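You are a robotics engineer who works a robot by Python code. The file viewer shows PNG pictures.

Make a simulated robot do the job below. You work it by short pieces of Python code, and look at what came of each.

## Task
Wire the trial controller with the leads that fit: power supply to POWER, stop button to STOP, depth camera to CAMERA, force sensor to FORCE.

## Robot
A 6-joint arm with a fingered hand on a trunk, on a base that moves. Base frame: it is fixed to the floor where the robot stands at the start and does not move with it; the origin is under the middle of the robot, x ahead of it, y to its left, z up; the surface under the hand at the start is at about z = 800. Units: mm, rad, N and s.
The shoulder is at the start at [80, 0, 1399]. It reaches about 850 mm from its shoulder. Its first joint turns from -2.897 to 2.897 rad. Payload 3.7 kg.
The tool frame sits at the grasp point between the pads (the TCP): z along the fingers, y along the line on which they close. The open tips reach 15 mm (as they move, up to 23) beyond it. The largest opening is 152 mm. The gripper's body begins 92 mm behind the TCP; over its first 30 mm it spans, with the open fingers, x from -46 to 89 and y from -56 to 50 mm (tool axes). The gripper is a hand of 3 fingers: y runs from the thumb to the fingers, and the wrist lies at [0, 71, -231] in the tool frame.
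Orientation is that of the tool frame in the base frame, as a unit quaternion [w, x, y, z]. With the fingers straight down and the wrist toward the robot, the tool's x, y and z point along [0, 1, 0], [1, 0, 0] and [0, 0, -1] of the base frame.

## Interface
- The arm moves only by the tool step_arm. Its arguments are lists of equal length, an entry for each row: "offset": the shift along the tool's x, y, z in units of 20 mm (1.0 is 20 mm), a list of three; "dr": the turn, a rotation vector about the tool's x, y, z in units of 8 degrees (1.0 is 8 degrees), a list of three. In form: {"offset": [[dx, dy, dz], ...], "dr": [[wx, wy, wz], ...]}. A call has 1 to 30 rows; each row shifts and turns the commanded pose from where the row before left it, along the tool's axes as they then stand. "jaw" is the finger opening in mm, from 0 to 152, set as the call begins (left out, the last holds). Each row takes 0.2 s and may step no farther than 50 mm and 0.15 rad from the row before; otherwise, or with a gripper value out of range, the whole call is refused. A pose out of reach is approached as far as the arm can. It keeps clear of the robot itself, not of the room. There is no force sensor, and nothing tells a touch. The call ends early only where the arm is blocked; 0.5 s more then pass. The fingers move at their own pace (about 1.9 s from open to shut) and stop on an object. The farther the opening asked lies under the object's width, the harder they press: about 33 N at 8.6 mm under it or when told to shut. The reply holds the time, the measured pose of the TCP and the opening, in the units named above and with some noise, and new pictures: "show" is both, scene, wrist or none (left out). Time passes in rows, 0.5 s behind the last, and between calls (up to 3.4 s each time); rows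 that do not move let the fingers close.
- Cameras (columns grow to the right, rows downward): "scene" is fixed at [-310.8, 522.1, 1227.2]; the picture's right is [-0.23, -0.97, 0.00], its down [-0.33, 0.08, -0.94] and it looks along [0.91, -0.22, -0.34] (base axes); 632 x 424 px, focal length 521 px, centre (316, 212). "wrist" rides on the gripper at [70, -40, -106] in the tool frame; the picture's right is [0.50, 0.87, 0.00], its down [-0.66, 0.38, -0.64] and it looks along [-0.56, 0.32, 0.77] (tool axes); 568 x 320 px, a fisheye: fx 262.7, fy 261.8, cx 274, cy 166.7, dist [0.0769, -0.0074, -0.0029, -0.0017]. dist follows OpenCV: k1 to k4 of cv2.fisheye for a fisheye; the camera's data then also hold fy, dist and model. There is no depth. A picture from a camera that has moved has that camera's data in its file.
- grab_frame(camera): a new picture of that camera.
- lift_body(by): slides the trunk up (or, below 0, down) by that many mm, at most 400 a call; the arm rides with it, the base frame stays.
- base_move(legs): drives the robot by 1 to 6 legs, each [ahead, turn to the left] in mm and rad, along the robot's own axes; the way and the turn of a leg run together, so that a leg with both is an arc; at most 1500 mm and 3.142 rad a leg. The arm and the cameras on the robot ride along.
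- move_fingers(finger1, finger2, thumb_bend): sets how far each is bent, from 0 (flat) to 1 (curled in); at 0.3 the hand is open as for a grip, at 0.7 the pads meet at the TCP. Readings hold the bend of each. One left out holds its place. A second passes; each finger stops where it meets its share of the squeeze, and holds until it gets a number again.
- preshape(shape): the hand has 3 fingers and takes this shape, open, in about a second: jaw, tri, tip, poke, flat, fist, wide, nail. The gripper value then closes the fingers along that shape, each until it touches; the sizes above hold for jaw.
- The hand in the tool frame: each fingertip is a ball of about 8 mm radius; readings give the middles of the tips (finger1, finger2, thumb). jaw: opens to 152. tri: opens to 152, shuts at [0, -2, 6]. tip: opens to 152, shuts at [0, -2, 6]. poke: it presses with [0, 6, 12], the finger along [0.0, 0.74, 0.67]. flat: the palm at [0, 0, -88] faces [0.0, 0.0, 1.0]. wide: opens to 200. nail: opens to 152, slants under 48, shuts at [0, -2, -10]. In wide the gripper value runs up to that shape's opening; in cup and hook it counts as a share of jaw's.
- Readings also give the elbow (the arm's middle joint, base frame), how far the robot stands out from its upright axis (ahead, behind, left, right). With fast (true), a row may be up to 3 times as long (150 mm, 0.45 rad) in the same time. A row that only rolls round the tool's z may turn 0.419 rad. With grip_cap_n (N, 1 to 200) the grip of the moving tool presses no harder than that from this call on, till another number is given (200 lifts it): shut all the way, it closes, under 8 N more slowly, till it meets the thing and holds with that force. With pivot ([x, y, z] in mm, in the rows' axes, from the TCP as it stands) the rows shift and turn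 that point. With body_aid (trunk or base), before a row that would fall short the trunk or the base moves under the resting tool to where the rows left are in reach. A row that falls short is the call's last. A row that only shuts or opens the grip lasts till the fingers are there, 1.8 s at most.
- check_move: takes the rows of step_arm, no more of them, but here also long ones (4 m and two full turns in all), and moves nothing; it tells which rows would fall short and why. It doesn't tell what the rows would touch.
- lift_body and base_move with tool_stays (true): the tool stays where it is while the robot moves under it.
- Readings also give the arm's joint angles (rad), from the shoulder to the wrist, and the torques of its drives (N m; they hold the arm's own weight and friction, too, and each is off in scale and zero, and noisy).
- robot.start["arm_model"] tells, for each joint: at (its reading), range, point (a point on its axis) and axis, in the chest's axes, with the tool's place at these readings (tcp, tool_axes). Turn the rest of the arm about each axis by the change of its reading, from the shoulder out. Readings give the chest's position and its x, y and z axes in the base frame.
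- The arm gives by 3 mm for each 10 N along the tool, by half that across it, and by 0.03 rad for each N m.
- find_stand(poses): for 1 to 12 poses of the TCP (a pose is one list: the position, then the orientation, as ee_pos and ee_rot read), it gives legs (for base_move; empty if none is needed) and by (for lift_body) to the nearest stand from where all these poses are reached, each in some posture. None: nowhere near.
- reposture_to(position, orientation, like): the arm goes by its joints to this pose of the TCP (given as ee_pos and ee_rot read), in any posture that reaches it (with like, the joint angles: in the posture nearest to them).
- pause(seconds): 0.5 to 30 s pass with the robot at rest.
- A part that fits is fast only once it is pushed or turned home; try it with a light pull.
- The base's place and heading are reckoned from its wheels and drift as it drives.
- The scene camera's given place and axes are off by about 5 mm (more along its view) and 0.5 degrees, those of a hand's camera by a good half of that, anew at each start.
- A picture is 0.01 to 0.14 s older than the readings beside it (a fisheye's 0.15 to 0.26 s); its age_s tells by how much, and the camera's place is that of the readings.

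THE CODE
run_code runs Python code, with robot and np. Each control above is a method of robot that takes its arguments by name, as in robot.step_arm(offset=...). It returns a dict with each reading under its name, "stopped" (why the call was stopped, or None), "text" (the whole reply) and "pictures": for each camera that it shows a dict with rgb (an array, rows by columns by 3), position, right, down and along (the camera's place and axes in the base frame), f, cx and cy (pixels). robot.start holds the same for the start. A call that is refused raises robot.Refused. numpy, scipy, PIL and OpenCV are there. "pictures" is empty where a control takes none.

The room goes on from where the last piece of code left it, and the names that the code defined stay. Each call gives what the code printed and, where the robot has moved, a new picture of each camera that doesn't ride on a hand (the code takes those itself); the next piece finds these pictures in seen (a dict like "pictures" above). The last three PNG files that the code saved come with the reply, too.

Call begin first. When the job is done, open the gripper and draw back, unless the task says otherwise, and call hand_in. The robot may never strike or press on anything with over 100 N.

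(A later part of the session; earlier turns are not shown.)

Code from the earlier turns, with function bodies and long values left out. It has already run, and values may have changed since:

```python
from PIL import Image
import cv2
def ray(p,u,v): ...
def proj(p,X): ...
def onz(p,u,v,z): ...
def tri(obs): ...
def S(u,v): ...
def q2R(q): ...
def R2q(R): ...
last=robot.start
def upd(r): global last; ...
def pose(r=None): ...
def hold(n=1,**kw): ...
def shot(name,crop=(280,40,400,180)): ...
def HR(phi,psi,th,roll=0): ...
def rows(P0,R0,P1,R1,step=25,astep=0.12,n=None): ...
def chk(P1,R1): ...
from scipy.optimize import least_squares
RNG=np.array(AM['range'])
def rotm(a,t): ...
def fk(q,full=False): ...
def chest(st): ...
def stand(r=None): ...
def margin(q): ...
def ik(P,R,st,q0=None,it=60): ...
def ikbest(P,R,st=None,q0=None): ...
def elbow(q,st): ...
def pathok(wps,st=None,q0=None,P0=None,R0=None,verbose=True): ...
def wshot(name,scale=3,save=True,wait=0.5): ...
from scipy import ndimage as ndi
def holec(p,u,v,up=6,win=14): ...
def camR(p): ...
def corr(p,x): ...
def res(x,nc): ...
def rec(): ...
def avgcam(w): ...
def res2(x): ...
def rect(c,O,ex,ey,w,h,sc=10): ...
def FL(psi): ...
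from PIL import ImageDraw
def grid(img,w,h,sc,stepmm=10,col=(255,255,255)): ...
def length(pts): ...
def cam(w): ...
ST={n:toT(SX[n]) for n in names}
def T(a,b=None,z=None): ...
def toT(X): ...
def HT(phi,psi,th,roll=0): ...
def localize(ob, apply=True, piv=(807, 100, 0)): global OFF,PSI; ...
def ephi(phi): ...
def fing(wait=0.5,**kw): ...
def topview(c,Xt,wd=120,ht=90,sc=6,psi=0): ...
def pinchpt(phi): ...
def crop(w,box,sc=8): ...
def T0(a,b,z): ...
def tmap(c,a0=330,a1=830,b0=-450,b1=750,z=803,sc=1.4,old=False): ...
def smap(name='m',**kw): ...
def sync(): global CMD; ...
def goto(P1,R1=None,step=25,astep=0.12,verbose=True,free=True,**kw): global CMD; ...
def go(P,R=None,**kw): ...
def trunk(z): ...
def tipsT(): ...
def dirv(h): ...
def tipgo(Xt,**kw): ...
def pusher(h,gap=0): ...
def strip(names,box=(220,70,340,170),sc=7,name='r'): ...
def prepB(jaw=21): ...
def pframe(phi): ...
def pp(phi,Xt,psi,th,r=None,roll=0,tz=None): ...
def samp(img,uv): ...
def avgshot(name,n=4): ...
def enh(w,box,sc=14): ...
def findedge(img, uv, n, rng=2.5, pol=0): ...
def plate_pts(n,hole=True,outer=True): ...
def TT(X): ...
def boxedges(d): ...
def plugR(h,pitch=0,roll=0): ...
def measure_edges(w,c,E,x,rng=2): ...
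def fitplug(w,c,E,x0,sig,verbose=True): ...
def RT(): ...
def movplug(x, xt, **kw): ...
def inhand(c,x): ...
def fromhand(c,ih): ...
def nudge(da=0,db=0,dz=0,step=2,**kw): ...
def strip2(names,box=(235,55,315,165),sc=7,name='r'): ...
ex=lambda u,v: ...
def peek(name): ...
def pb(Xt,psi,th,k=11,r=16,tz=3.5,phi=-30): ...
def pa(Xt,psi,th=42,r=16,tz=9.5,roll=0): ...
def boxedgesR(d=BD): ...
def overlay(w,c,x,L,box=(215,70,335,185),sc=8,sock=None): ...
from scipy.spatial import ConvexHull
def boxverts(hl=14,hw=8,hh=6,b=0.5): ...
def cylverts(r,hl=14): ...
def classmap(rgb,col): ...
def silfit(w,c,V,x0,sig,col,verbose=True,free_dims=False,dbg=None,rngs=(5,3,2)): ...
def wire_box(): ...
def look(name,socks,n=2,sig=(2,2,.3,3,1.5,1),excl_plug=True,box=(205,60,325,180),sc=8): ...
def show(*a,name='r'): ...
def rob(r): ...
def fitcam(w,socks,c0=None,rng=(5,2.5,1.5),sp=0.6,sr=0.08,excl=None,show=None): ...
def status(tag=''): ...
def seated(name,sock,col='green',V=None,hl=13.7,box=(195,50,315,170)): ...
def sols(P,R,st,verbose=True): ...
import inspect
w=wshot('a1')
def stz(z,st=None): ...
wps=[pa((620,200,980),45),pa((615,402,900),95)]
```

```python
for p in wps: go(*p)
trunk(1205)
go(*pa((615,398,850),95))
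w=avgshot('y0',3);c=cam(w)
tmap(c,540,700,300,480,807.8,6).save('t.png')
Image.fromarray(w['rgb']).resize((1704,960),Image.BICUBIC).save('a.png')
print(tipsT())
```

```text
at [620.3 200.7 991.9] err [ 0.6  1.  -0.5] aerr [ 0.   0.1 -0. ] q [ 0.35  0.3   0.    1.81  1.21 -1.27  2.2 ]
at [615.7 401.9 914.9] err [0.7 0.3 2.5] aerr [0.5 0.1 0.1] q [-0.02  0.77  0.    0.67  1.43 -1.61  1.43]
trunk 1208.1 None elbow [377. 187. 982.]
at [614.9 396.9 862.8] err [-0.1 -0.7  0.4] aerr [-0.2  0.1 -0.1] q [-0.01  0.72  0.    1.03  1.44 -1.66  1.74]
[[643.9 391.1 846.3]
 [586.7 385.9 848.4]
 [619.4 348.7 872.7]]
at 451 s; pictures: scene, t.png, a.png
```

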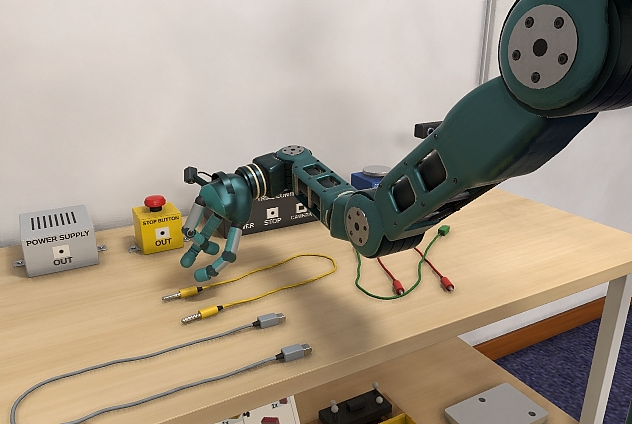

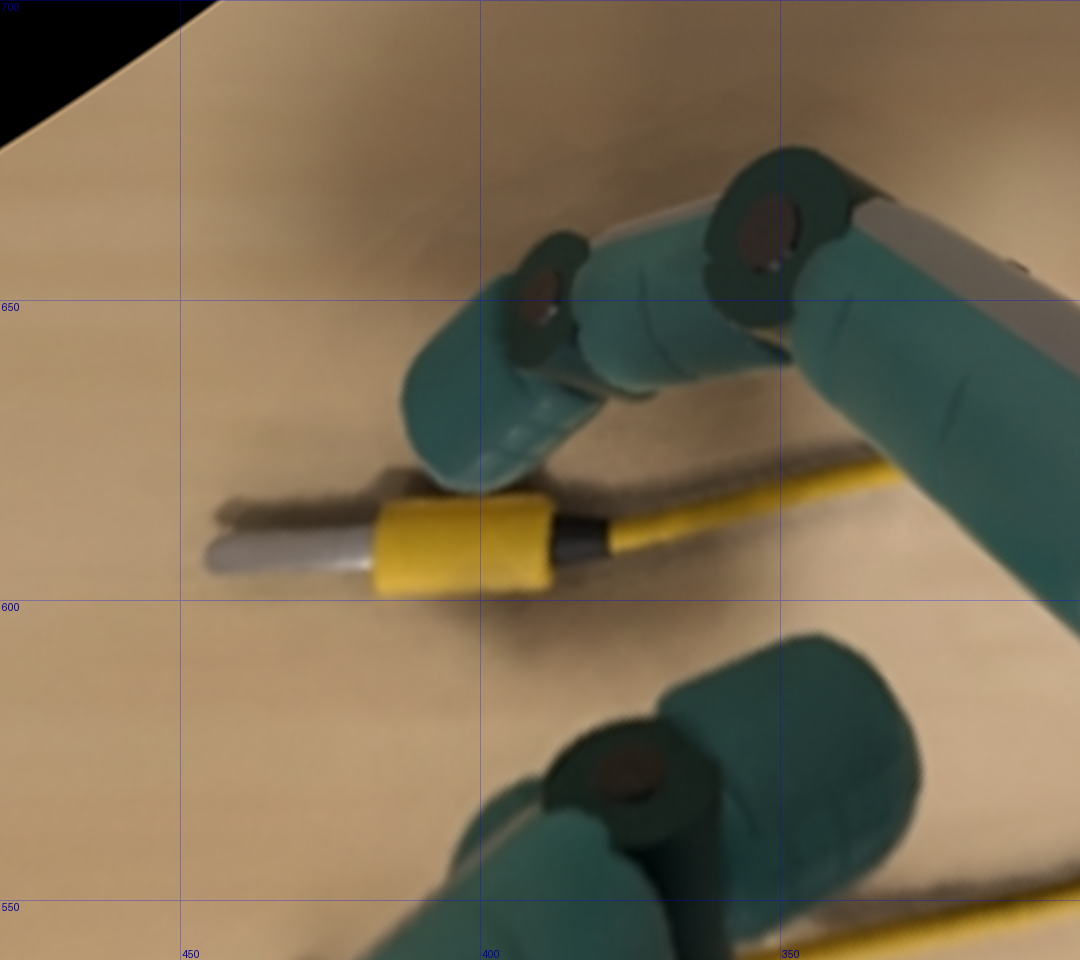

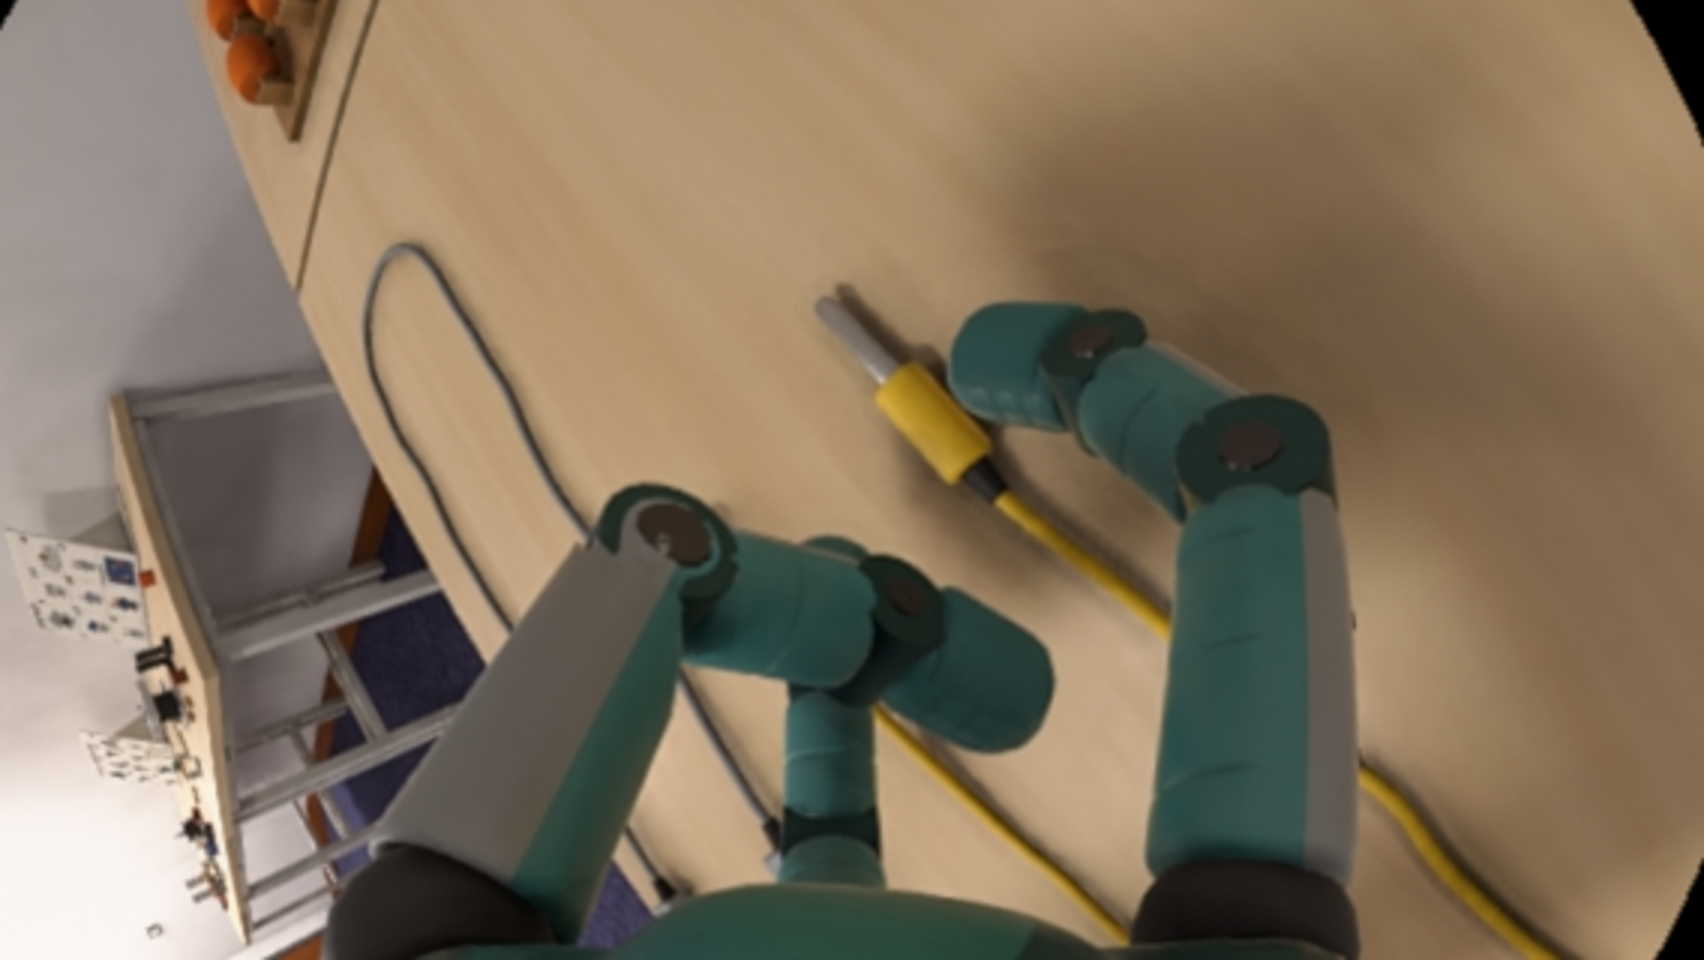

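```python
def wire_round(r,hl,rn,nose):
    L=[];a=np.arange(17)*np.pi/8
    ring=lambda x,rr:[np.array([x,rr*np.cos(t),rr*np.sin(t)]) for t in a]
    for x,rr in[(-hl,r),(hl,r),(hl,rn),(nose-2,rn),(nose,rn*0.5)]:
        p=ring(x,rr);L+=list(zip(p[:-1],p[1:]))
    L.append((np.array([hl,0,0.]),np.array([nose,0,0.])))
    return L
VY=cylverts(7,14)
x=silfit(w,c,VY,[609,403,807.8,92,0,0],[3,3,1e-4,6,1e-4,1e-4],'yellow',free_dims=True)
WY=wire_round(7,14,3.175,42)
Image.fromarray(np.hstack([overlay(w,c,x,WY,box=(255,85,350,180),sc=9),enh(w,(255,85,350,180),9)])).save('r.png')
```

```text
sil [609.45 402.05 807.8   90.34   0.     0.  ] sd [0.1 0.1 0.  0.5 0.  0. ] n 42 rms 0.99 [13.61  8.1   6.36]
at 451 s; pictures: r.png
```

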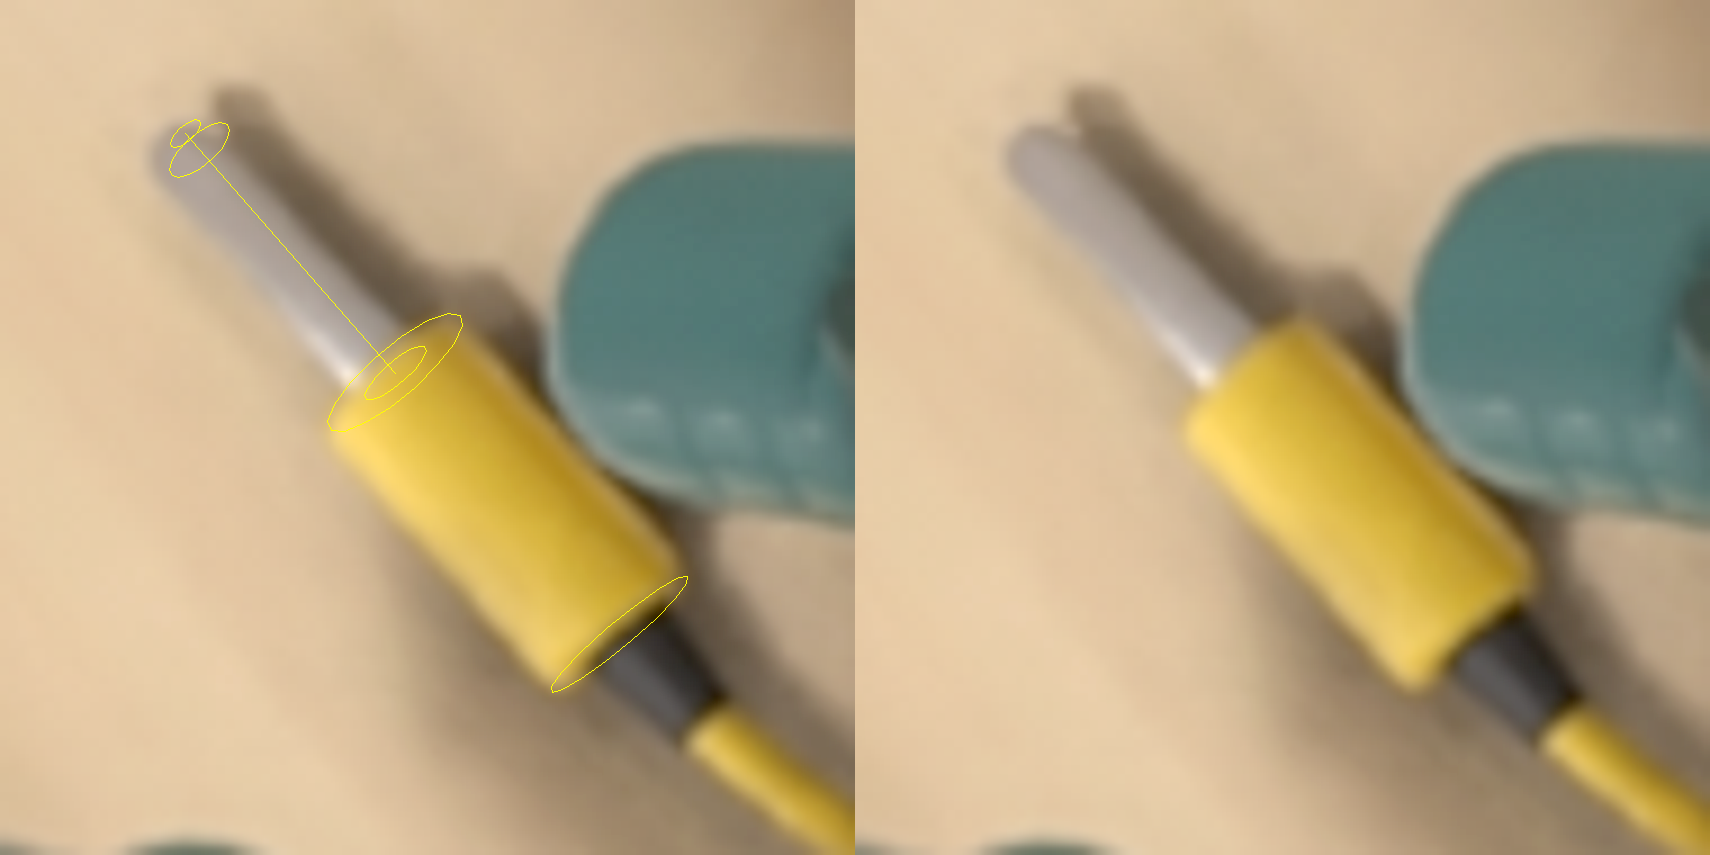

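```python
def feat(rgb):
    I=rgb.astype(np.float32)+4;R_,G_,B_=I[...,0],I[...,1],I[...,2]
    Y=.3*R_+.59*G_+.11*B_
    return np.dstack([Y*0.6,(B_-Y)*1.0,(R_-Y)*1.2]).astype(np.float32)
def rverts(G):
    a=np.arange(32)*np.pi/16;ring=lambda x,rr:[[x,rr*np.cos(t),rr*np.sin(t)] for t in a]
    body=np.array(ring(-G['hl'],G['r']-.4)+ring(-G['hl']+.4,G['r'])+ring(G['hl']-.4,G['r'])+ring(G['hl'],G['r']-.4))
    nose=np.array(ring(G['hl'],G['rn'])+ring(G['nose']-G['ch'],G['rn'])+ring(G['nose'],G['rn']-G['chr']))
    return body,nose
def rfit(w,c,G,x0,sig,rngs=(4,2.5,1.5),verbose=True,free=False,usenose=True,amax=806.5,piv=0.):
    F=feat(w['rgb']);_,teal,_=classmap(w['rgb'],'green');tealf=ndi.binary_dilation(teal).astype(np.float32)
    x0=np.array(x0,float);x=x0.copy();sig=np.array(sig,float);body,nose=rverts(G);d=np.zeros(4)
    def mod(P,isn,d):
        P=P.copy();P[~isn,0]*=1+d[0]/G['hl'];P[~isn,1:]*=1+d[1]/G['r'];P[isn,1:]*=1+d[3]/G['rn'];P[isn,0]+=d[2]*(P[isn,0]-G['hl'])/(G['nose']-G['hl']);return P
    pv=lambda z:z[:3]+plugR(*z[3:6])@np.array([piv,0,0])
    for rg in rngs:
        Pm=[];N=[];TG=[];ISN=[];Rm=plugR(*x[3:])
        uvb=proj(c,TT(x[:3]+body@Rm.T));hb=cv2.convexHull(uvb.astype(np.float32))
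        for V,isn in((body,False),(nose,True)):
            if isn and not usenose: continue
            Vm=mod(V,np.full(len(V),isn),d);uv=proj(c,TT(x[:3]+Vm@Rm.T));hv=ConvexHull(uv).vertices;cen=uv[hv].mean(0);acc=0
            for a,b in zip(hv,np.roll(hv,-1)):
                e=uv[b]-uv[a];ln=np.linalg.norm(e)
                if ln<1e-3: continue
                n=np.array([e[1],-e[0]])/ln;n*=np.sign(n@(uv[a]-cen))
                ts=np.arange(acc,ln,1.5);acc=(acc-ln)%1.5
                for t in ts/ln:
                    p_=uv[a]+t*e;P3=V[a]+t*(V[b]-V[a])
                    if isn and (cv2.pointPolygonTest(hb,(float(p_[0]),float(p_[1])),True)>-2 or (x[:3]+Rm@P3)[0]>amax): continue
                    s=np.arange(-rg-1,rg+1.01,0.25);line=p_+s[:,None]*n
                    if samp(tealf,line[np.abs(s)<=2]).max()>0.5: continue
                    pr=samp(F,line);g=np.linalg.norm(pr[8:]-pr[:-8],axis=1);s2=s[4:-4]
                    gw=g*np.exp(-.5*(s2/(rg*1.2))**2);i=int(gw.argmax())
                    while 0<i<len(g)-1 and (g[i+1]>g[i] or g[i-1]>g[i]): i+=1 if g[i+1]>g[i-1] else -1
                    if g[i]<7 or i<1 or i>len(g)-2: continue
                    o=0.5*(g[i-1]-g[i+1])/(g[i-1]-2*g[i]+g[i+1]-1e-9)
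                    Pm.append(P3);N.append(n);TG.append(p_+(s2[i]+0.25*o)*n);ISN.append(isn)
        Pm,N,TG,ISN=map(np.array,(Pm,N,TG,ISN))
        f=lambda z:np.r_[((proj(c,TT(z[:3]+mod(Pm,ISN,z[6:])@plugR(*z[3:6]).T))-TG)*N).sum(1)/0.35,(pv(z)-pv(x0))/sig[:3],(z[3:6]-x0[3:])/sig[3:],z[6:]/(2 if free else 1e-4)]
        def loss(z):
            n=len(Pm);r=np.empty((3,len(z)));r[0]=z;r[1]=1;r[2]=0;t=1+z[:n];r[0,:n]=np.log(t);r[1,:n]=1/t;r[2,:n]=-1/t**2;return r
        s_=least_squares(f,np.r_[x,d],loss=loss,x_scale='jac');x=s_.x[:6];d=s_.x[6:]
    if verbose: print('rfit',x.round(2),'n',(~ISN).sum(),ISN.sum(),'mad',round(float(np.median(np.abs(s_.fun[:len(Pm)]))*.35),2),d.round(2) if free else '')
    w['edges']=TG
    return x
def ovl(w,c,x,L,box,sc=8,sock=None):
    im=Image.fromarray(overlay(w,c,x,L,box=box,sc=sc,sock=sock));d=ImageDraw.Draw(im)
    for u,v in (w.get('edges',np.zeros((0,2)))+.5-np.array(box[:2]))*sc-.5: d.ellipse([u-1.5,v-1.5,u+1.5,v+1.5],fill=(0,0,255))
    return np.array(im)
GY=dict(r=7,hl=14,rn=3.175,nose=42,ch=2,chr=1.5,col='yellow')
TAB=[3,3,1e-3,6,1e-3,1e-3]
x=rfit(w,c,GY,[609.4,402,807.8,93,0,0],TAB,free=True)
Image.fromarray(ovl(w,c,x,WY,(255,85,350,180),10)).save('r.png')
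```

```text
rfit [609.29 402.44 807.8   92.42   0.    -0.  ] n 70 46 mad 0.12 [-0.9   0.09  0.94 -0.14]
at 451 s; pictures: r.png
```

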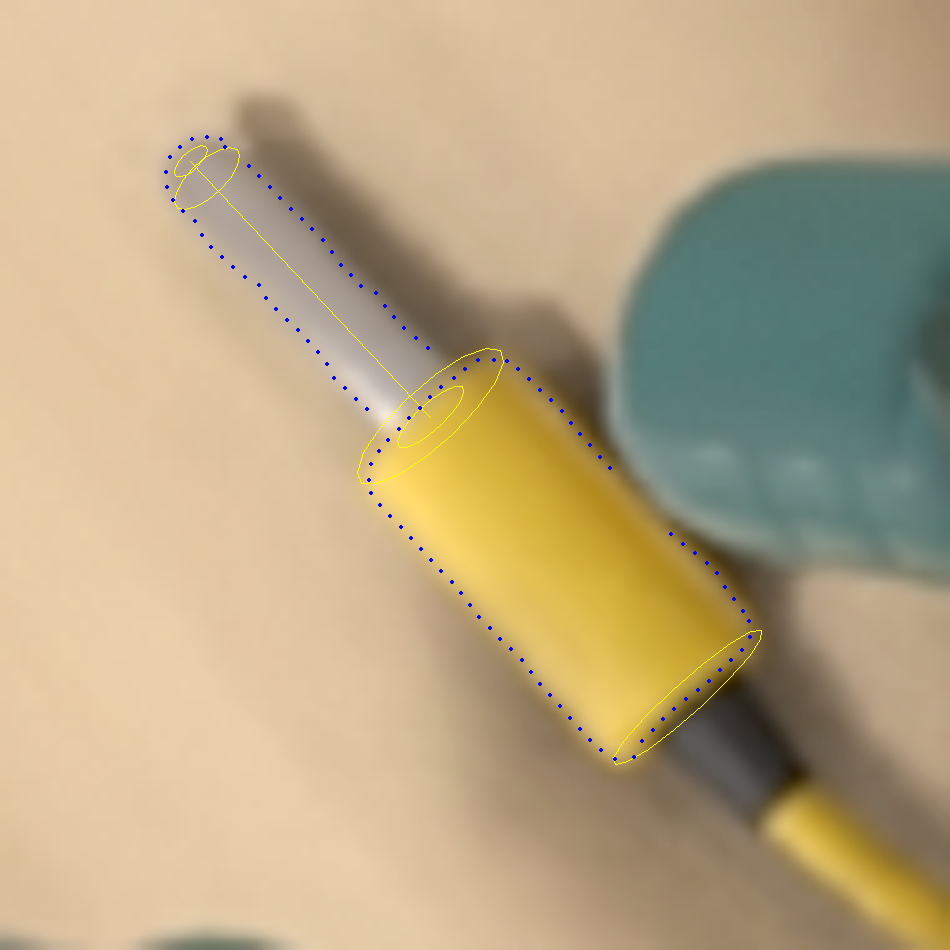

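```python
GY=dict(r=7.05,hl=13.1,rn=3.1,nose=43,ch=2,chr=1.5,col='yellow');WY=wire_round(7.05,13.1,3.1,43)
x=rfit(w,c,GY,x,TAB)
C=x[:3]-2.5*dirv(x[3]);h=x[3]
fing(finger1=0.615,finger2=0.615,wait=0)
go(*pa((C[0],C[1],825),h));go(*pa((C[0],C[1],811.5),h),step=5)
fing(finger1=0.64,finger2=0.64)
w=avgshot('y1',2);c=cam(w);x=rfit(w,c,GY,x,TAB);status()
BX=(215,70,335,190)
Image.fromarray(np.hstack([ovl(w,c,x,WY,BX,7),enh(w,BX,7)])).save('r.png')
```

```text
rfit [609.4  402.51 807.8   92.63  -0.     0.  ] n 70 48 mad 0.13 
bend [0.61, 0.61, 1.0] tips [[22.7, 13.3, 5.9], [-21.8, 12.4, 5.9], [0.5, 29.5, -39.5]] r [26.31 25.08 29.5 ]
at [611.1 400.7 836. ] err [ 1.5  1.1 -1.4] aerr [-0.2 -0.   0.3] q [-0.02  0.67  0.    1.04  1.43 -1.61  1.7 ]
at [610.1 399.7 825.1] err [0.5 0.1 1.2] aerr [-0.2 -0.   0.3] q [-0.02  0.67  0.    0.99  1.43 -1.61  1.65]
bend [0.64, 0.64, 1.0] tips [[17.4, 10.2, 6.1], [-17.0, 9.5, 6.0], [0.5, 29.5, -39.5]] r [20.17 19.47 29.5 ]
rfit [609.54 402.63 807.8   92.48  -0.     0.  ] n 72 55 mad 0.18 
 tcp [610.1 399.8 824.9] cmd [609.7 399.6 824.2] tips [627.6 397.2 813.5 593.3 395.8 814.1] tq [-0.77, 19.42, 1.59, 7.21, 0.9, -0.13, -0.04]
at 456 s; pictures: scene, r.png
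```

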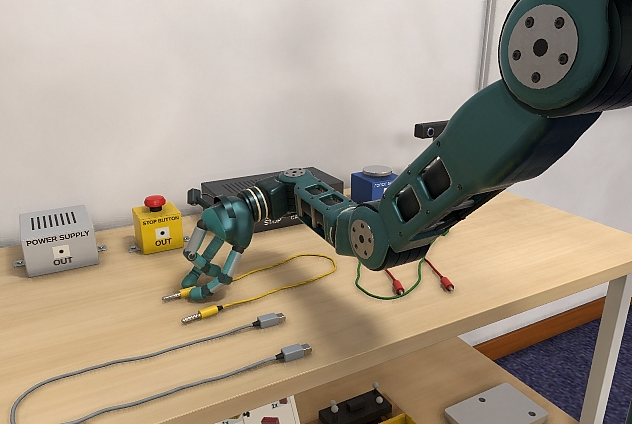

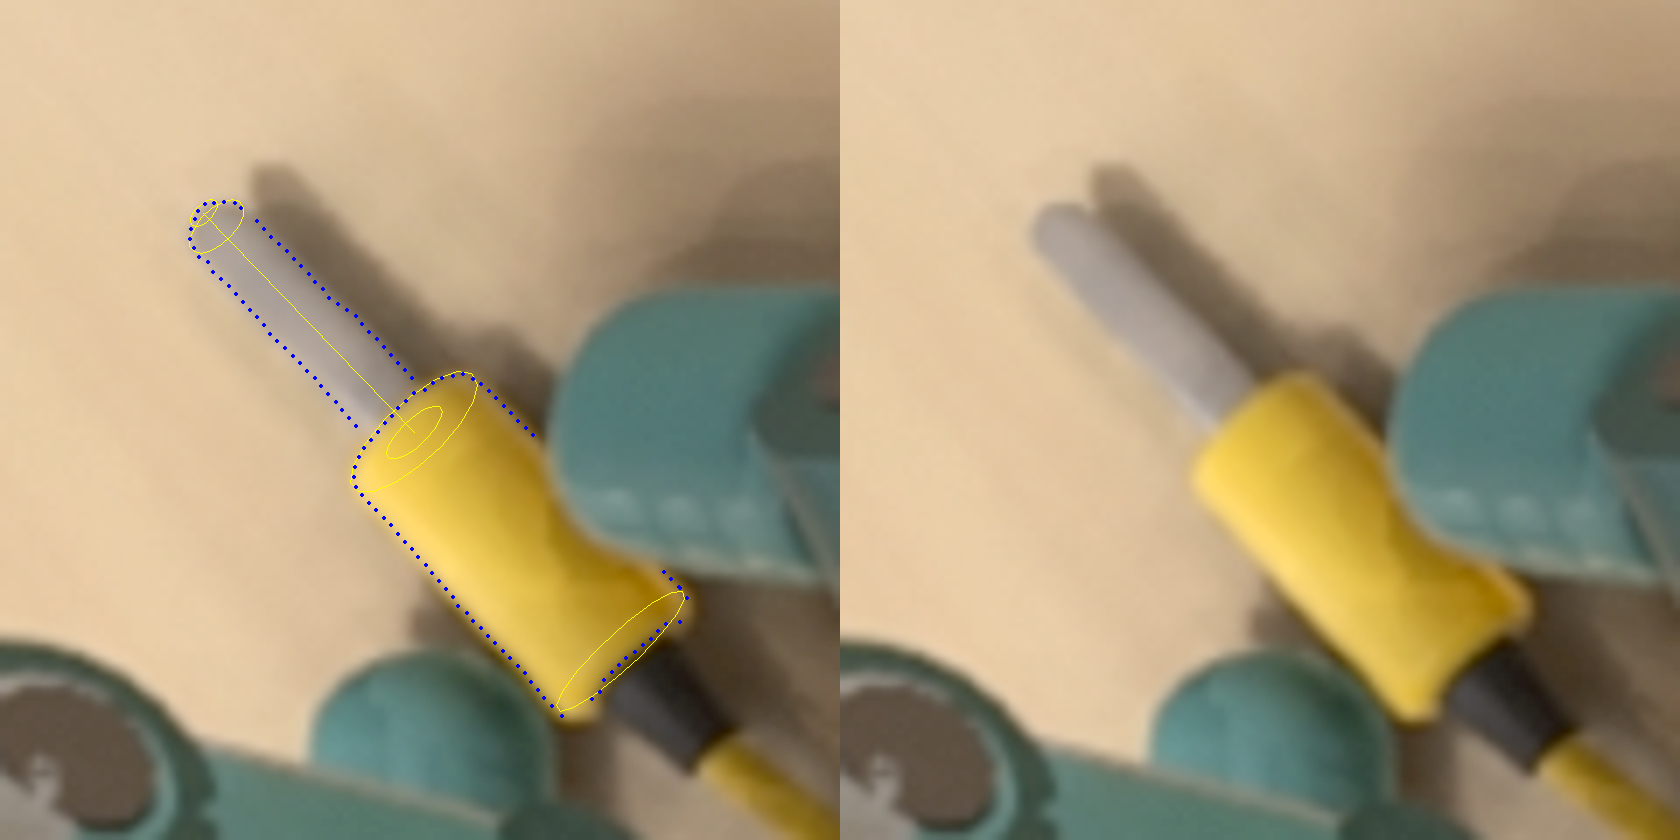

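```python
src=inspect.getsource(rfit).replace("                    s=np.arange(-rg-1","                    if not isn and P3[0]<-G['hl']+.5 and np.linalg.norm(p_-proj(c,TT(x[:3]+Rm@[-G['hl']-2,0,0])))<G['r']*0.95*np.linalg.norm(proj(c,TT(x[:3])+c['right'])-proj(c,TT(x[:3]))): continue\n                    s=np.arange(-rg-1")
exec(src);RFIT_SRC=src
print(rfit(w,c,GY,x,TAB,free=True))
go(*pa((C[0],C[1],808.8),h),step=3)
status()
fing(finger1=0.72,finger2=0.72)
w=avgshot('y2',3);c=cam(w);x=rfit(w,c,GY,x,TAB);status()
Image.fromarray(np.hstack([ovl(w,c,x,WY,BX,7),enh(w,BX,7)])).save('r.png')
```

```text
rfit [609.57 402.09 807.8   92.59  -0.     0.  ] n 61 56 mad 0.15 [ 0.45  0.05  0.22 -0.01]
[609.57 402.09 807.8   92.59  -0.     0.  ]
at [609.4 399.7 820.7] err [-0.1  0.1 -0.5] aerr [-0.2 -0.   0.3] q [-0.02  0.67  0.    0.97  1.43 -1.61  1.64]
 tcp [609.4 399.7 820.7] cmd [609.5 399.6 821.1] tips [627.  397.  809.3 592.6 395.7 809.9] tq [-0.51, 19.49, 1.48, 7.15, 0.83, -0.07, -0.02]
bend [0.68, 0.65, 1.0] tips [[10.2, 5.5, 6.2], [-13.7, 8.2, 9.0], [0.5, 29.5, -39.5]] r [11.59 15.97 29.5 ]
rfit [608.64 403.49 807.8   94.27  -0.     0.  ] n 37 55 mad 0.18 
 tcp [609.3 398.7 821.8] cmd [609.5 399.6 821.1] tips [619.4 399.2 813.5 595.6 397.8 809.6] tq [-1.13, 17.97, 1.31, 6.02, 0.57, 0.05, -0.06]
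at 459 s; pictures: scene, r.png
```

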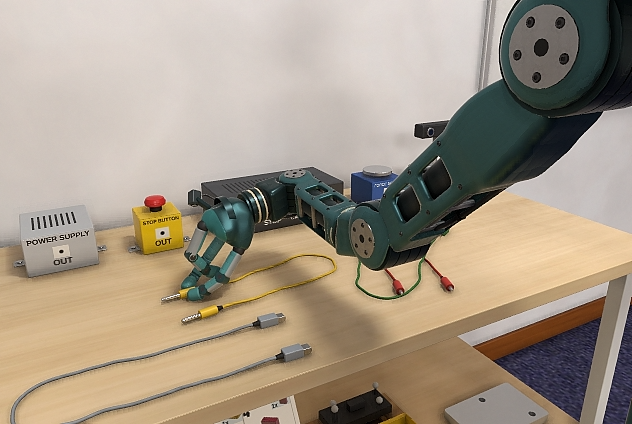

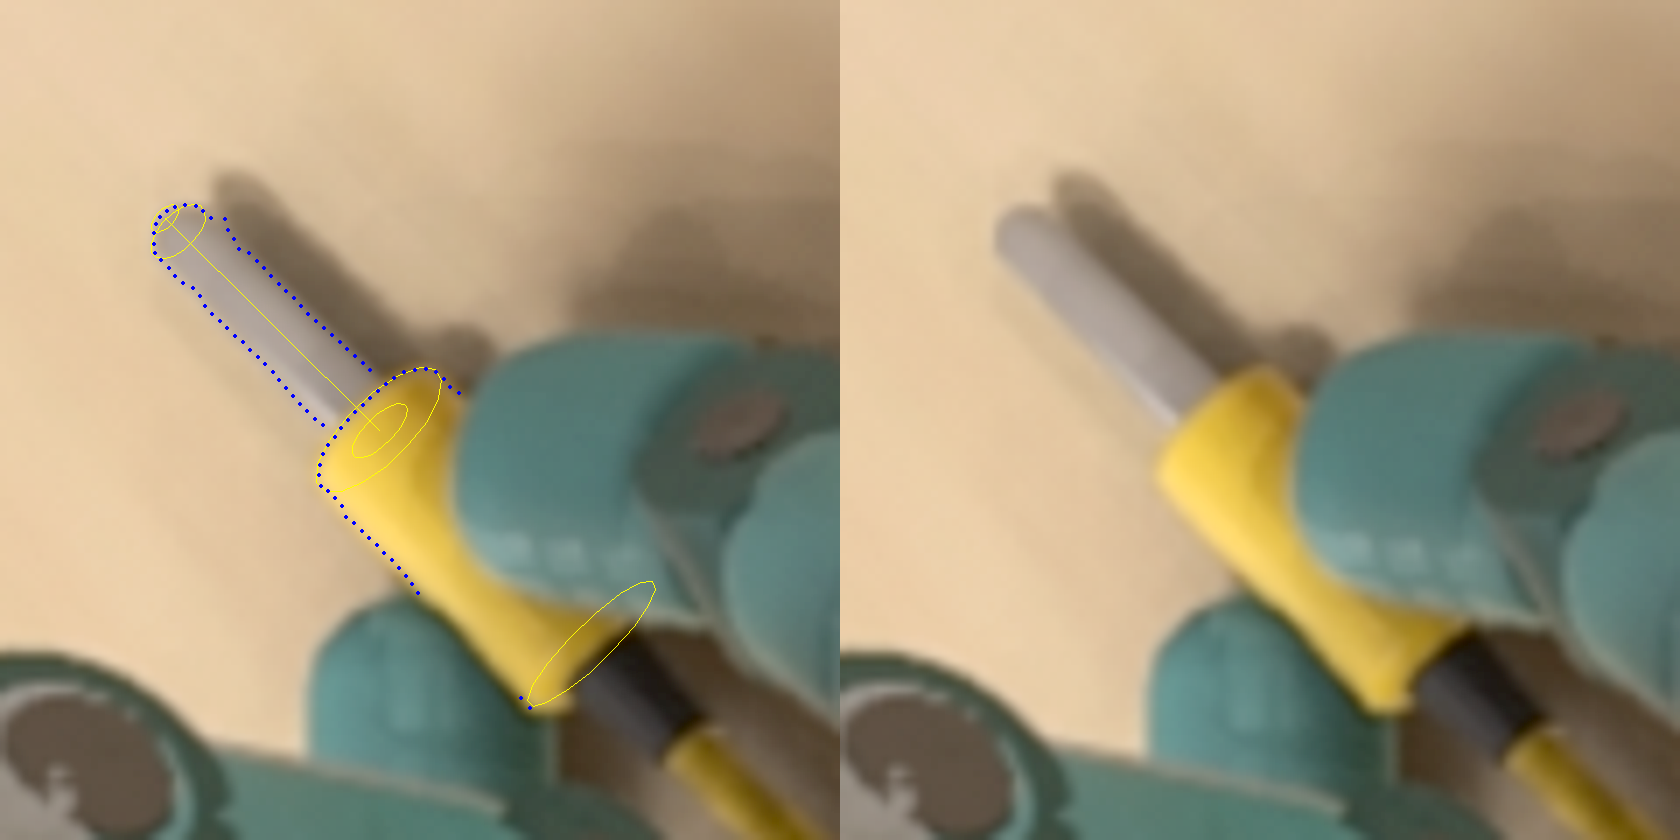

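```python
GY.update(hl=13.6,nose=43.4);WY=wire_round(7.05,13.6,3.1,43.4)
fing(finger1=0.645,finger2=0.645);status()
for i in range(3):
    nudge(dz=-1.3);upd(robot.pause(seconds=0.5));status()
w=avgshot('y3',2);c=cam(w);x=rfit(w,c,GY,x,TAB)
Image.fromarray(np.hstack([ovl(w,c,x,WY,BX,7),enh(w,BX,7)])).save('r.png')
```

```text
bend [0.64, 0.64, 1.0] tips [[16.8, 8.6, 8.0], [-15.7, 8.8, 7.8], [0.5, 29.5, -39.5]] r [18.87 18.   29.5 ]
 tcp [609.8 399.8 822.3] cmd [609.5 399.6 821.1] tips [626.6 399.6 810.6 594.1 397.6 810.7] tq [-0.85, 16.98, 1.59, 6.06, 0.44, -0.14, -0.02]
 tcp [610.7 399.8 820.9] cmd [609.5 399.6 819.8] tips [627.6 399.5 809.2 594.5 396.5 808.9] tq [-0.59, 15.76, 1.64, 5.35, 0.1, -0.34, 0.04]
 tcp [610.9 399.  820.8] cmd [609.5 399.6 818.5] tips [625.5 397.6 810.  594.8 395.4 809.5] tq [-0.61, 15.46, 1.62, 4.89, 0.03, -0.31, 0.06]
 tcp [610.5 397.4 822. ] cmd [609.5 399.6 817.2] tips [625.5 396.8 810.3 593.9 394.2 810.4] tq [-1.47, 13.59, 1.37, 4.58, -0.36, -0.4, 0.11]
rfit [610.05 406.18 807.8   92.85  -0.     0.  ] n 70 54 mad 0.19
at 465 s; pictures: scene, r.png
```

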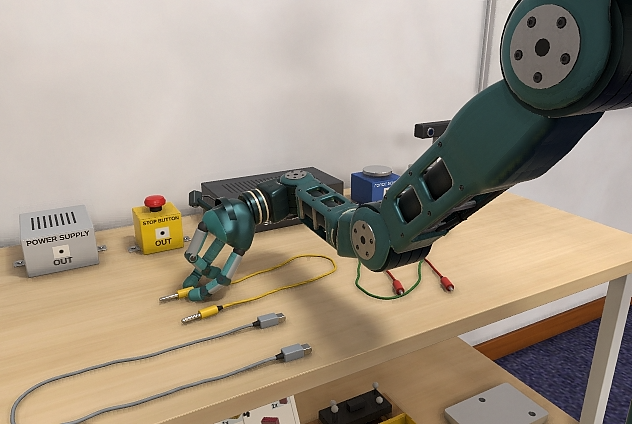

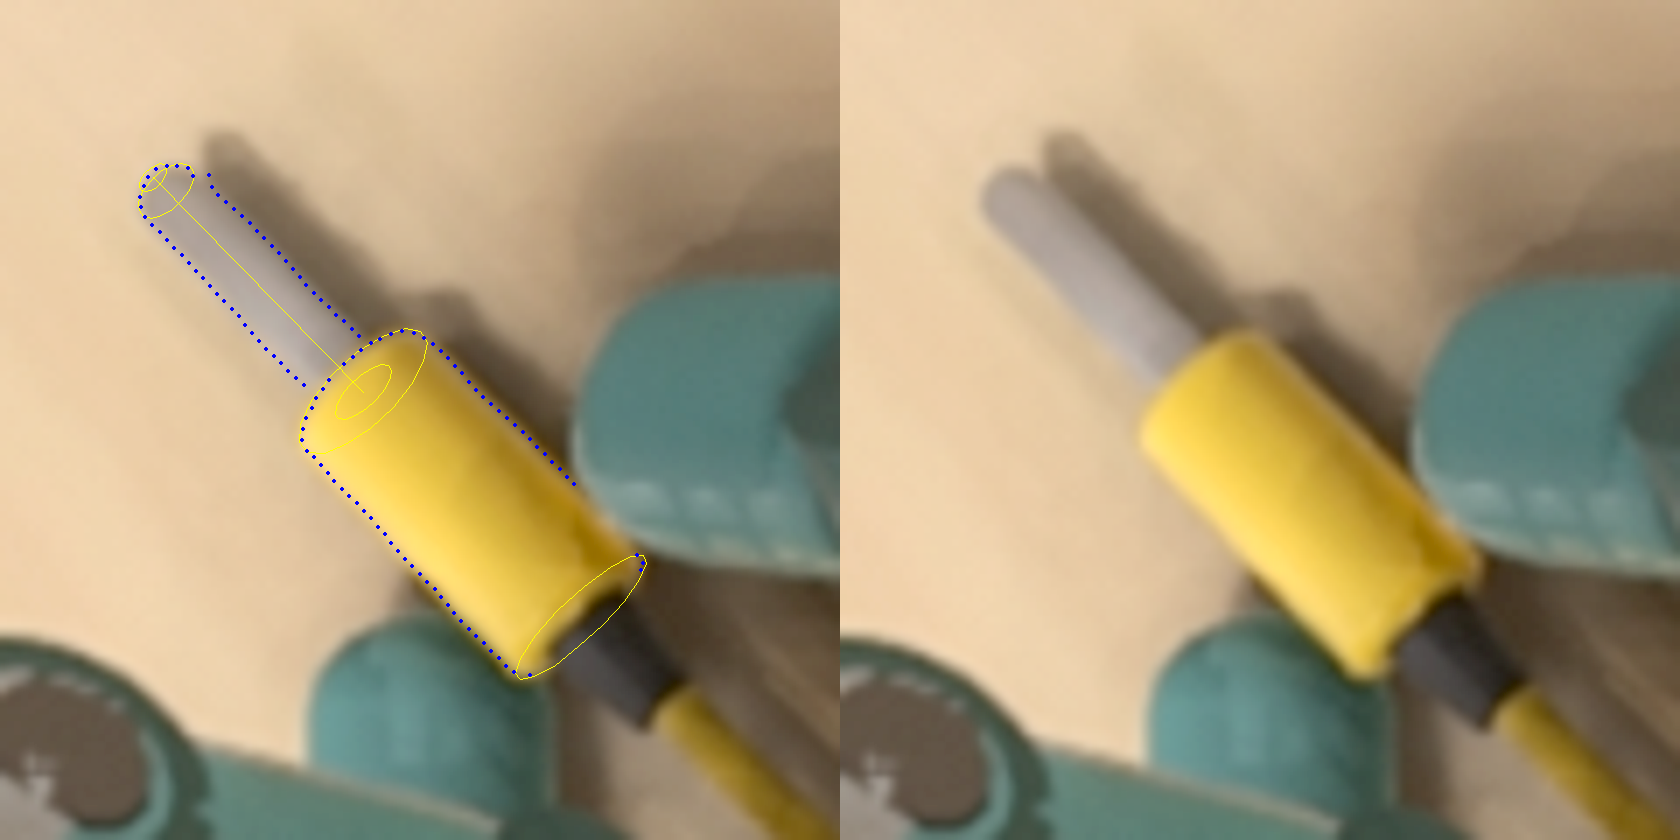

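```python
nudge(dz=7,step=4);upd(robot.pause(seconds=0.5));status()
w=avgshot('y3',2);c=cam(w);x=rfit(w,c,GY,x,TAB)
C=x[:3]-1.5*dirv(x[3]);h=x[3]
go(*pa((C[0],C[1],811),h),step=3);status()
go(*pa((C[0],C[1],808.2),h),step=3,free=False);status()
fing(finger1=0.675,finger2=0.675);status()
w=avgshot('y4',2);c=cam(w);x=rfit(w,c,GY,x,TAB);i1=ovl(w,c,x,WY,BX,7)
fing(finger1=0.71,finger2=0.71);status()
w=avgshot('y5',2);c=cam(w);x=rfit(w,c,GY,x,TAB)
Image.fromarray(np.hstack([i1,ovl(w,c,x,WY,BX,7)])).save('r.png')
```

```text
tcp [610.8 399.2 823.9] cmd [609.5 399.6 824.2] tips [627.8 396.2 811.9 594.2 396.1 812.2] tq [-0.31, 19.31, 1.5, 7.08, 0.95, -0.07, -0.02]
rfit [611.42 407.56 807.8   94.78  -0.     0.  ] n 61 53 mad 0.15 
at [611.6 405.  823.6] err [ 0.  -0.7  0.2] aerr [-0.   0.1 -0. ] q [-0.03  0.7   0.    0.92  1.43 -1.62  1.61]
 tcp [611.6 405.  823.6] cmd [611.6 405.5 823.5] tips [628.7 402.7 811.6 595.3 400.1 812.3] tq [-0.86, 19.88, 1.62, 7.23, 0.9, -0.14, -0.06]
at [610.2 406.1 821.2] err [-1.4  0.4  0.6] aerr [-0.   0.1  0.1] q [-0.03  0.7   0.    0.9   1.43 -1.62  1.6 ]
 tcp [610.2 406.1 821.2] cmd [611.6 405.7 820.6] tips [626.7 404.2 810.4 594.  401.2 809.9] tq [-0.9, 19.76, 1.39, 6.7, 0.88, -0.09, -0.08]
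bend [0.67, 0.66, 1.0] tips [[12.6, 7.9, 6.5], [-13.0, 6.8, 7.0], [0.5, 29.5, -39.5]] r [14.87 14.67 29.5 ]
 tcp [610.1 405.9 821. ] cmd [611.6 405.7 820.6] tips [622.7 405.4 810.9 597.1 404.5 811.3] tq [-0.96, 19.55, 1.65, 6.81, 0.9, -0.11, -0.04]
rfit [610.91 409.55 807.8   94.18  -0.     0.  ] n 43 55 mad 0.16 
bend [0.66, 0.66, 1.0] tips [[11.9, 6.9, 9.4], [-11.6, 7.7, 9.3], [0.5, 29.5, -39.5]] r [13.76 13.92 29.5 ]
 tcp [610.9 405.2 821.8] cmd [611.6 405.7 820.6] tips [622.7 407.3 810.2 599.3 404.7 809.7] tq [-1.17, 17.86, 1.49, 6.44, 0.55, -0.03, -0.06]
rfit [611.08 410.58 807.8   95.46  -0.     0.  ] n 44 54 mad 0.18
at 472 s; pictures: scene, r.png
```

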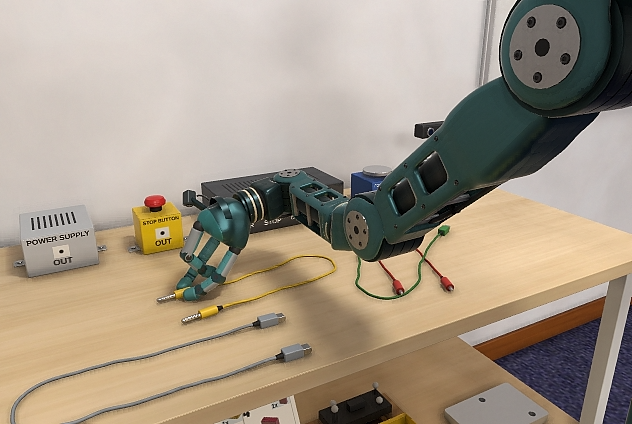

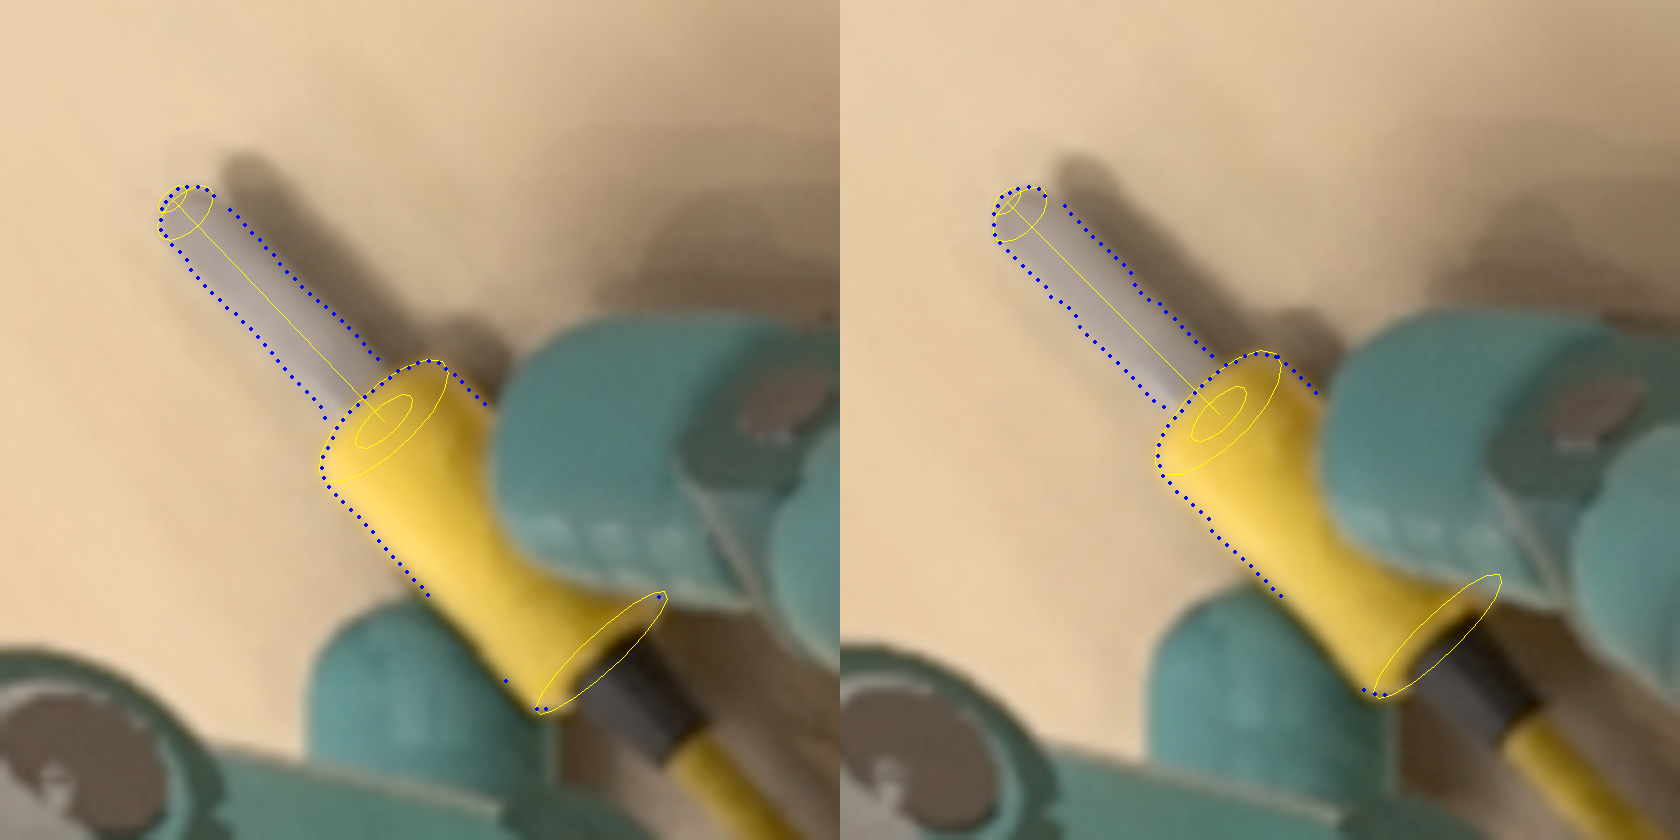

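```python
IH=inhand(c,x)
def rheld(name,G,Wr,n=2,sig=(.5,.5,.5,3,4,1e-3),socks=None,box=None,sc=7,upd_ih=False):
    global IH
    box=box or BX
    w=avgshot(name,n);c=cam(w);x0=fromhand(c,IH)
    if socks:
        hulls=[]
        for V in rverts(G):
            P_=x0[:3]+V@plugR(*x0[3:]).T;P_[:,0]=np.minimum(P_[:,0],808.5)
            hulls.append(cv2.convexHull(proj(c,TT(P_)).astype(np.float32)))
        c=fitcam(w,socks,excl=lambda u,v:max(cv2.pointPolygonTest(hh,(float(u),float(v)),True) for hh in hulls)>-3);x0=fromhand(c,IH)
    x0[5]=0
    x=rfit(w,c,G,x0,sig,piv=-2,verbose=False)
    tip=x[:3]+plugR(*x[3:])@np.array([G['nose'],0,0])
    print(name,'rigid',x0[:5].round(1),'fit',x[:5].round(1),'tips',np.array(last['fingertips'])[:2].ravel(),'tq',last['joint torques'][:4])
    if socks: print('   cam',c['fit'],'tip-socket',(tip-ST[socks[0]]).round(2),'body',(x[:3]-ST[socks[0]]).round(2))
    w['ov']=ovl(w,c,x,Wr,box,sc,socks[0] if socks else None);w['pl']=enh(w,box,sc)
    if upd_ih: IH=inhand(c,x)
    return w,c,x
nudge(dz=8,step=2)
w,c,x=rheld('y6',GY,WY)
nudge(dz=30,step=5)
w,c,x=rheld('y7',GY,WY)
show(('y6','ov'),('y7','ov'))
```

```text
y6 rigid [612.2 410.7 814.   95.5   0. ] fit [612.1 410.8 813.6  96.1  -2.8] tips [ 11.9   6.9   9.4 -11.6   7.7   9.3] tq [-0.73, 20.06, 1.48, 6.7]
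y7 rigid [611.3 410.6 843.3  95.6  -0. ] fit [611.  410.8 842.6  96.2  -2.4] tips [ 11.9   6.9   9.4 -11.6   7.7   9.3] tq [-0.42, 19.22, 1.26, 7.08]
at 476 s; pictures: scene, r.png
```

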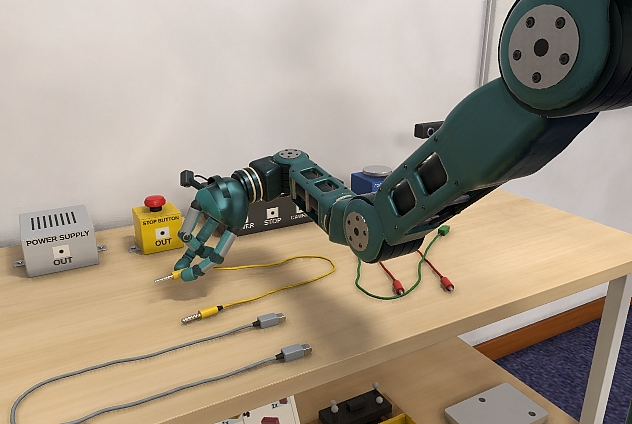

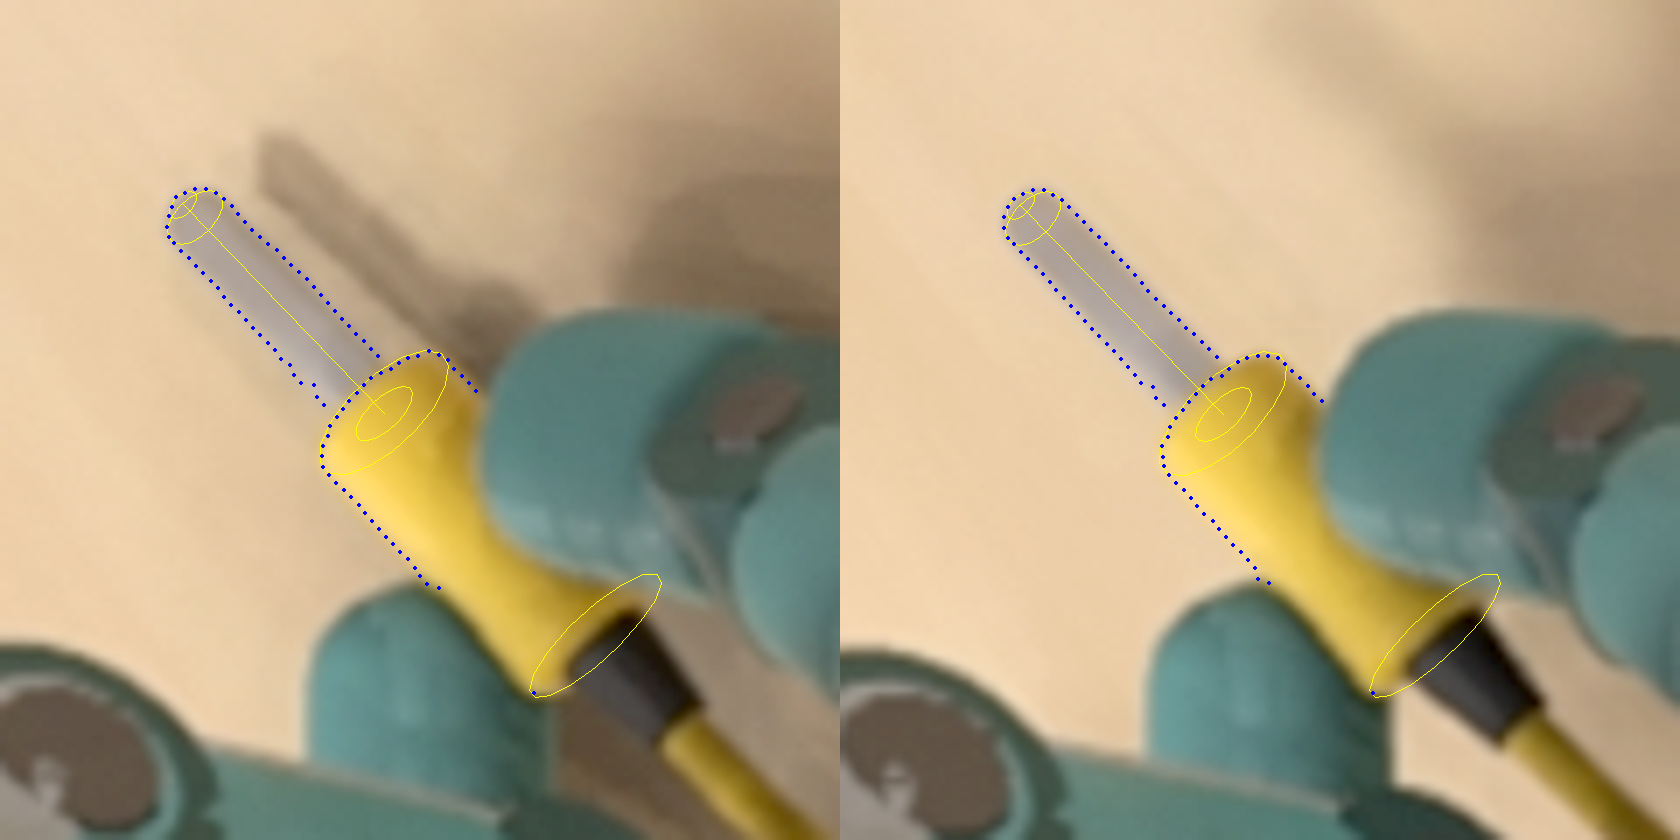

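```python
wps=[pa((620,340,920),72),pa((640,230,930),35,roll=10),pa((680,159,900),5,roll=22),pa((735,159,842),0,roll=22),pa((791,159,839),0,roll=22)]
for z in (1240,1270):
    print(z);pathok(wps,st=stz(z))
```

```text
1240
  q [ 0.09  0.5   0.    1.59  1.34 -1.45  2.12] worst 0.0 margin 0.41 jump 0.13 elbow [312. 164. 957.] min 957
  q [ 0.25  0.34  0.    1.89  0.99 -1.14  2.59] worst 0.0 margin 0.41 jump 0.13 elbow [263. 146. 930.] min 930
  q [ 0.27  0.28  0.    1.82  0.61 -0.76  3.  ] worst 3.5 margin 0.0 jump 0.13 elbow [243. 149. 922.] min 922
  q [ 0.19  0.36  0.    1.48  0.54 -0.46  3.  ] worst 3.5 margin 0.0 jump 0.13 elbow [270. 154. 933.] min 922
  q [ 0.16  0.54  0.    1.16  0.68 -0.34  2.85] worst 3.5 margin 0.0 jump 0.13 elbow [323. 149. 966.] min 922
1270
  q [ 0.09  0.47  0.    1.52  1.35 -1.43  2.02] worst 0.0 margin 0.43 jump 0.14 elbow [304. 165. 981.] min 981
  q [ 0.25  0.3   0.    1.83  1.03 -1.09  2.49] worst 0.0 margin 0.43 jump 0.14 elbow [251. 149. 955.] min 955
  q [ 0.26  0.25  0.    1.76  0.64 -0.68  2.95] worst 0.0 margin 0.05 jump 0.14 elbow [234. 152. 948.] min 948
  q [ 0.18  0.35  0.    1.38  0.68 -0.37  2.85] worst 0.0 margin 0.05 jump 0.14 elbow [268. 155. 962.] min 948
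  q [ 0.16  0.55  0.    1.03  0.97 -0.25  2.55] worst 0.1 margin 0.05 jump 0.15 elbow [325. 149. 997.] min 948
at 476 s; pictures: none, as the robot has not moved
```

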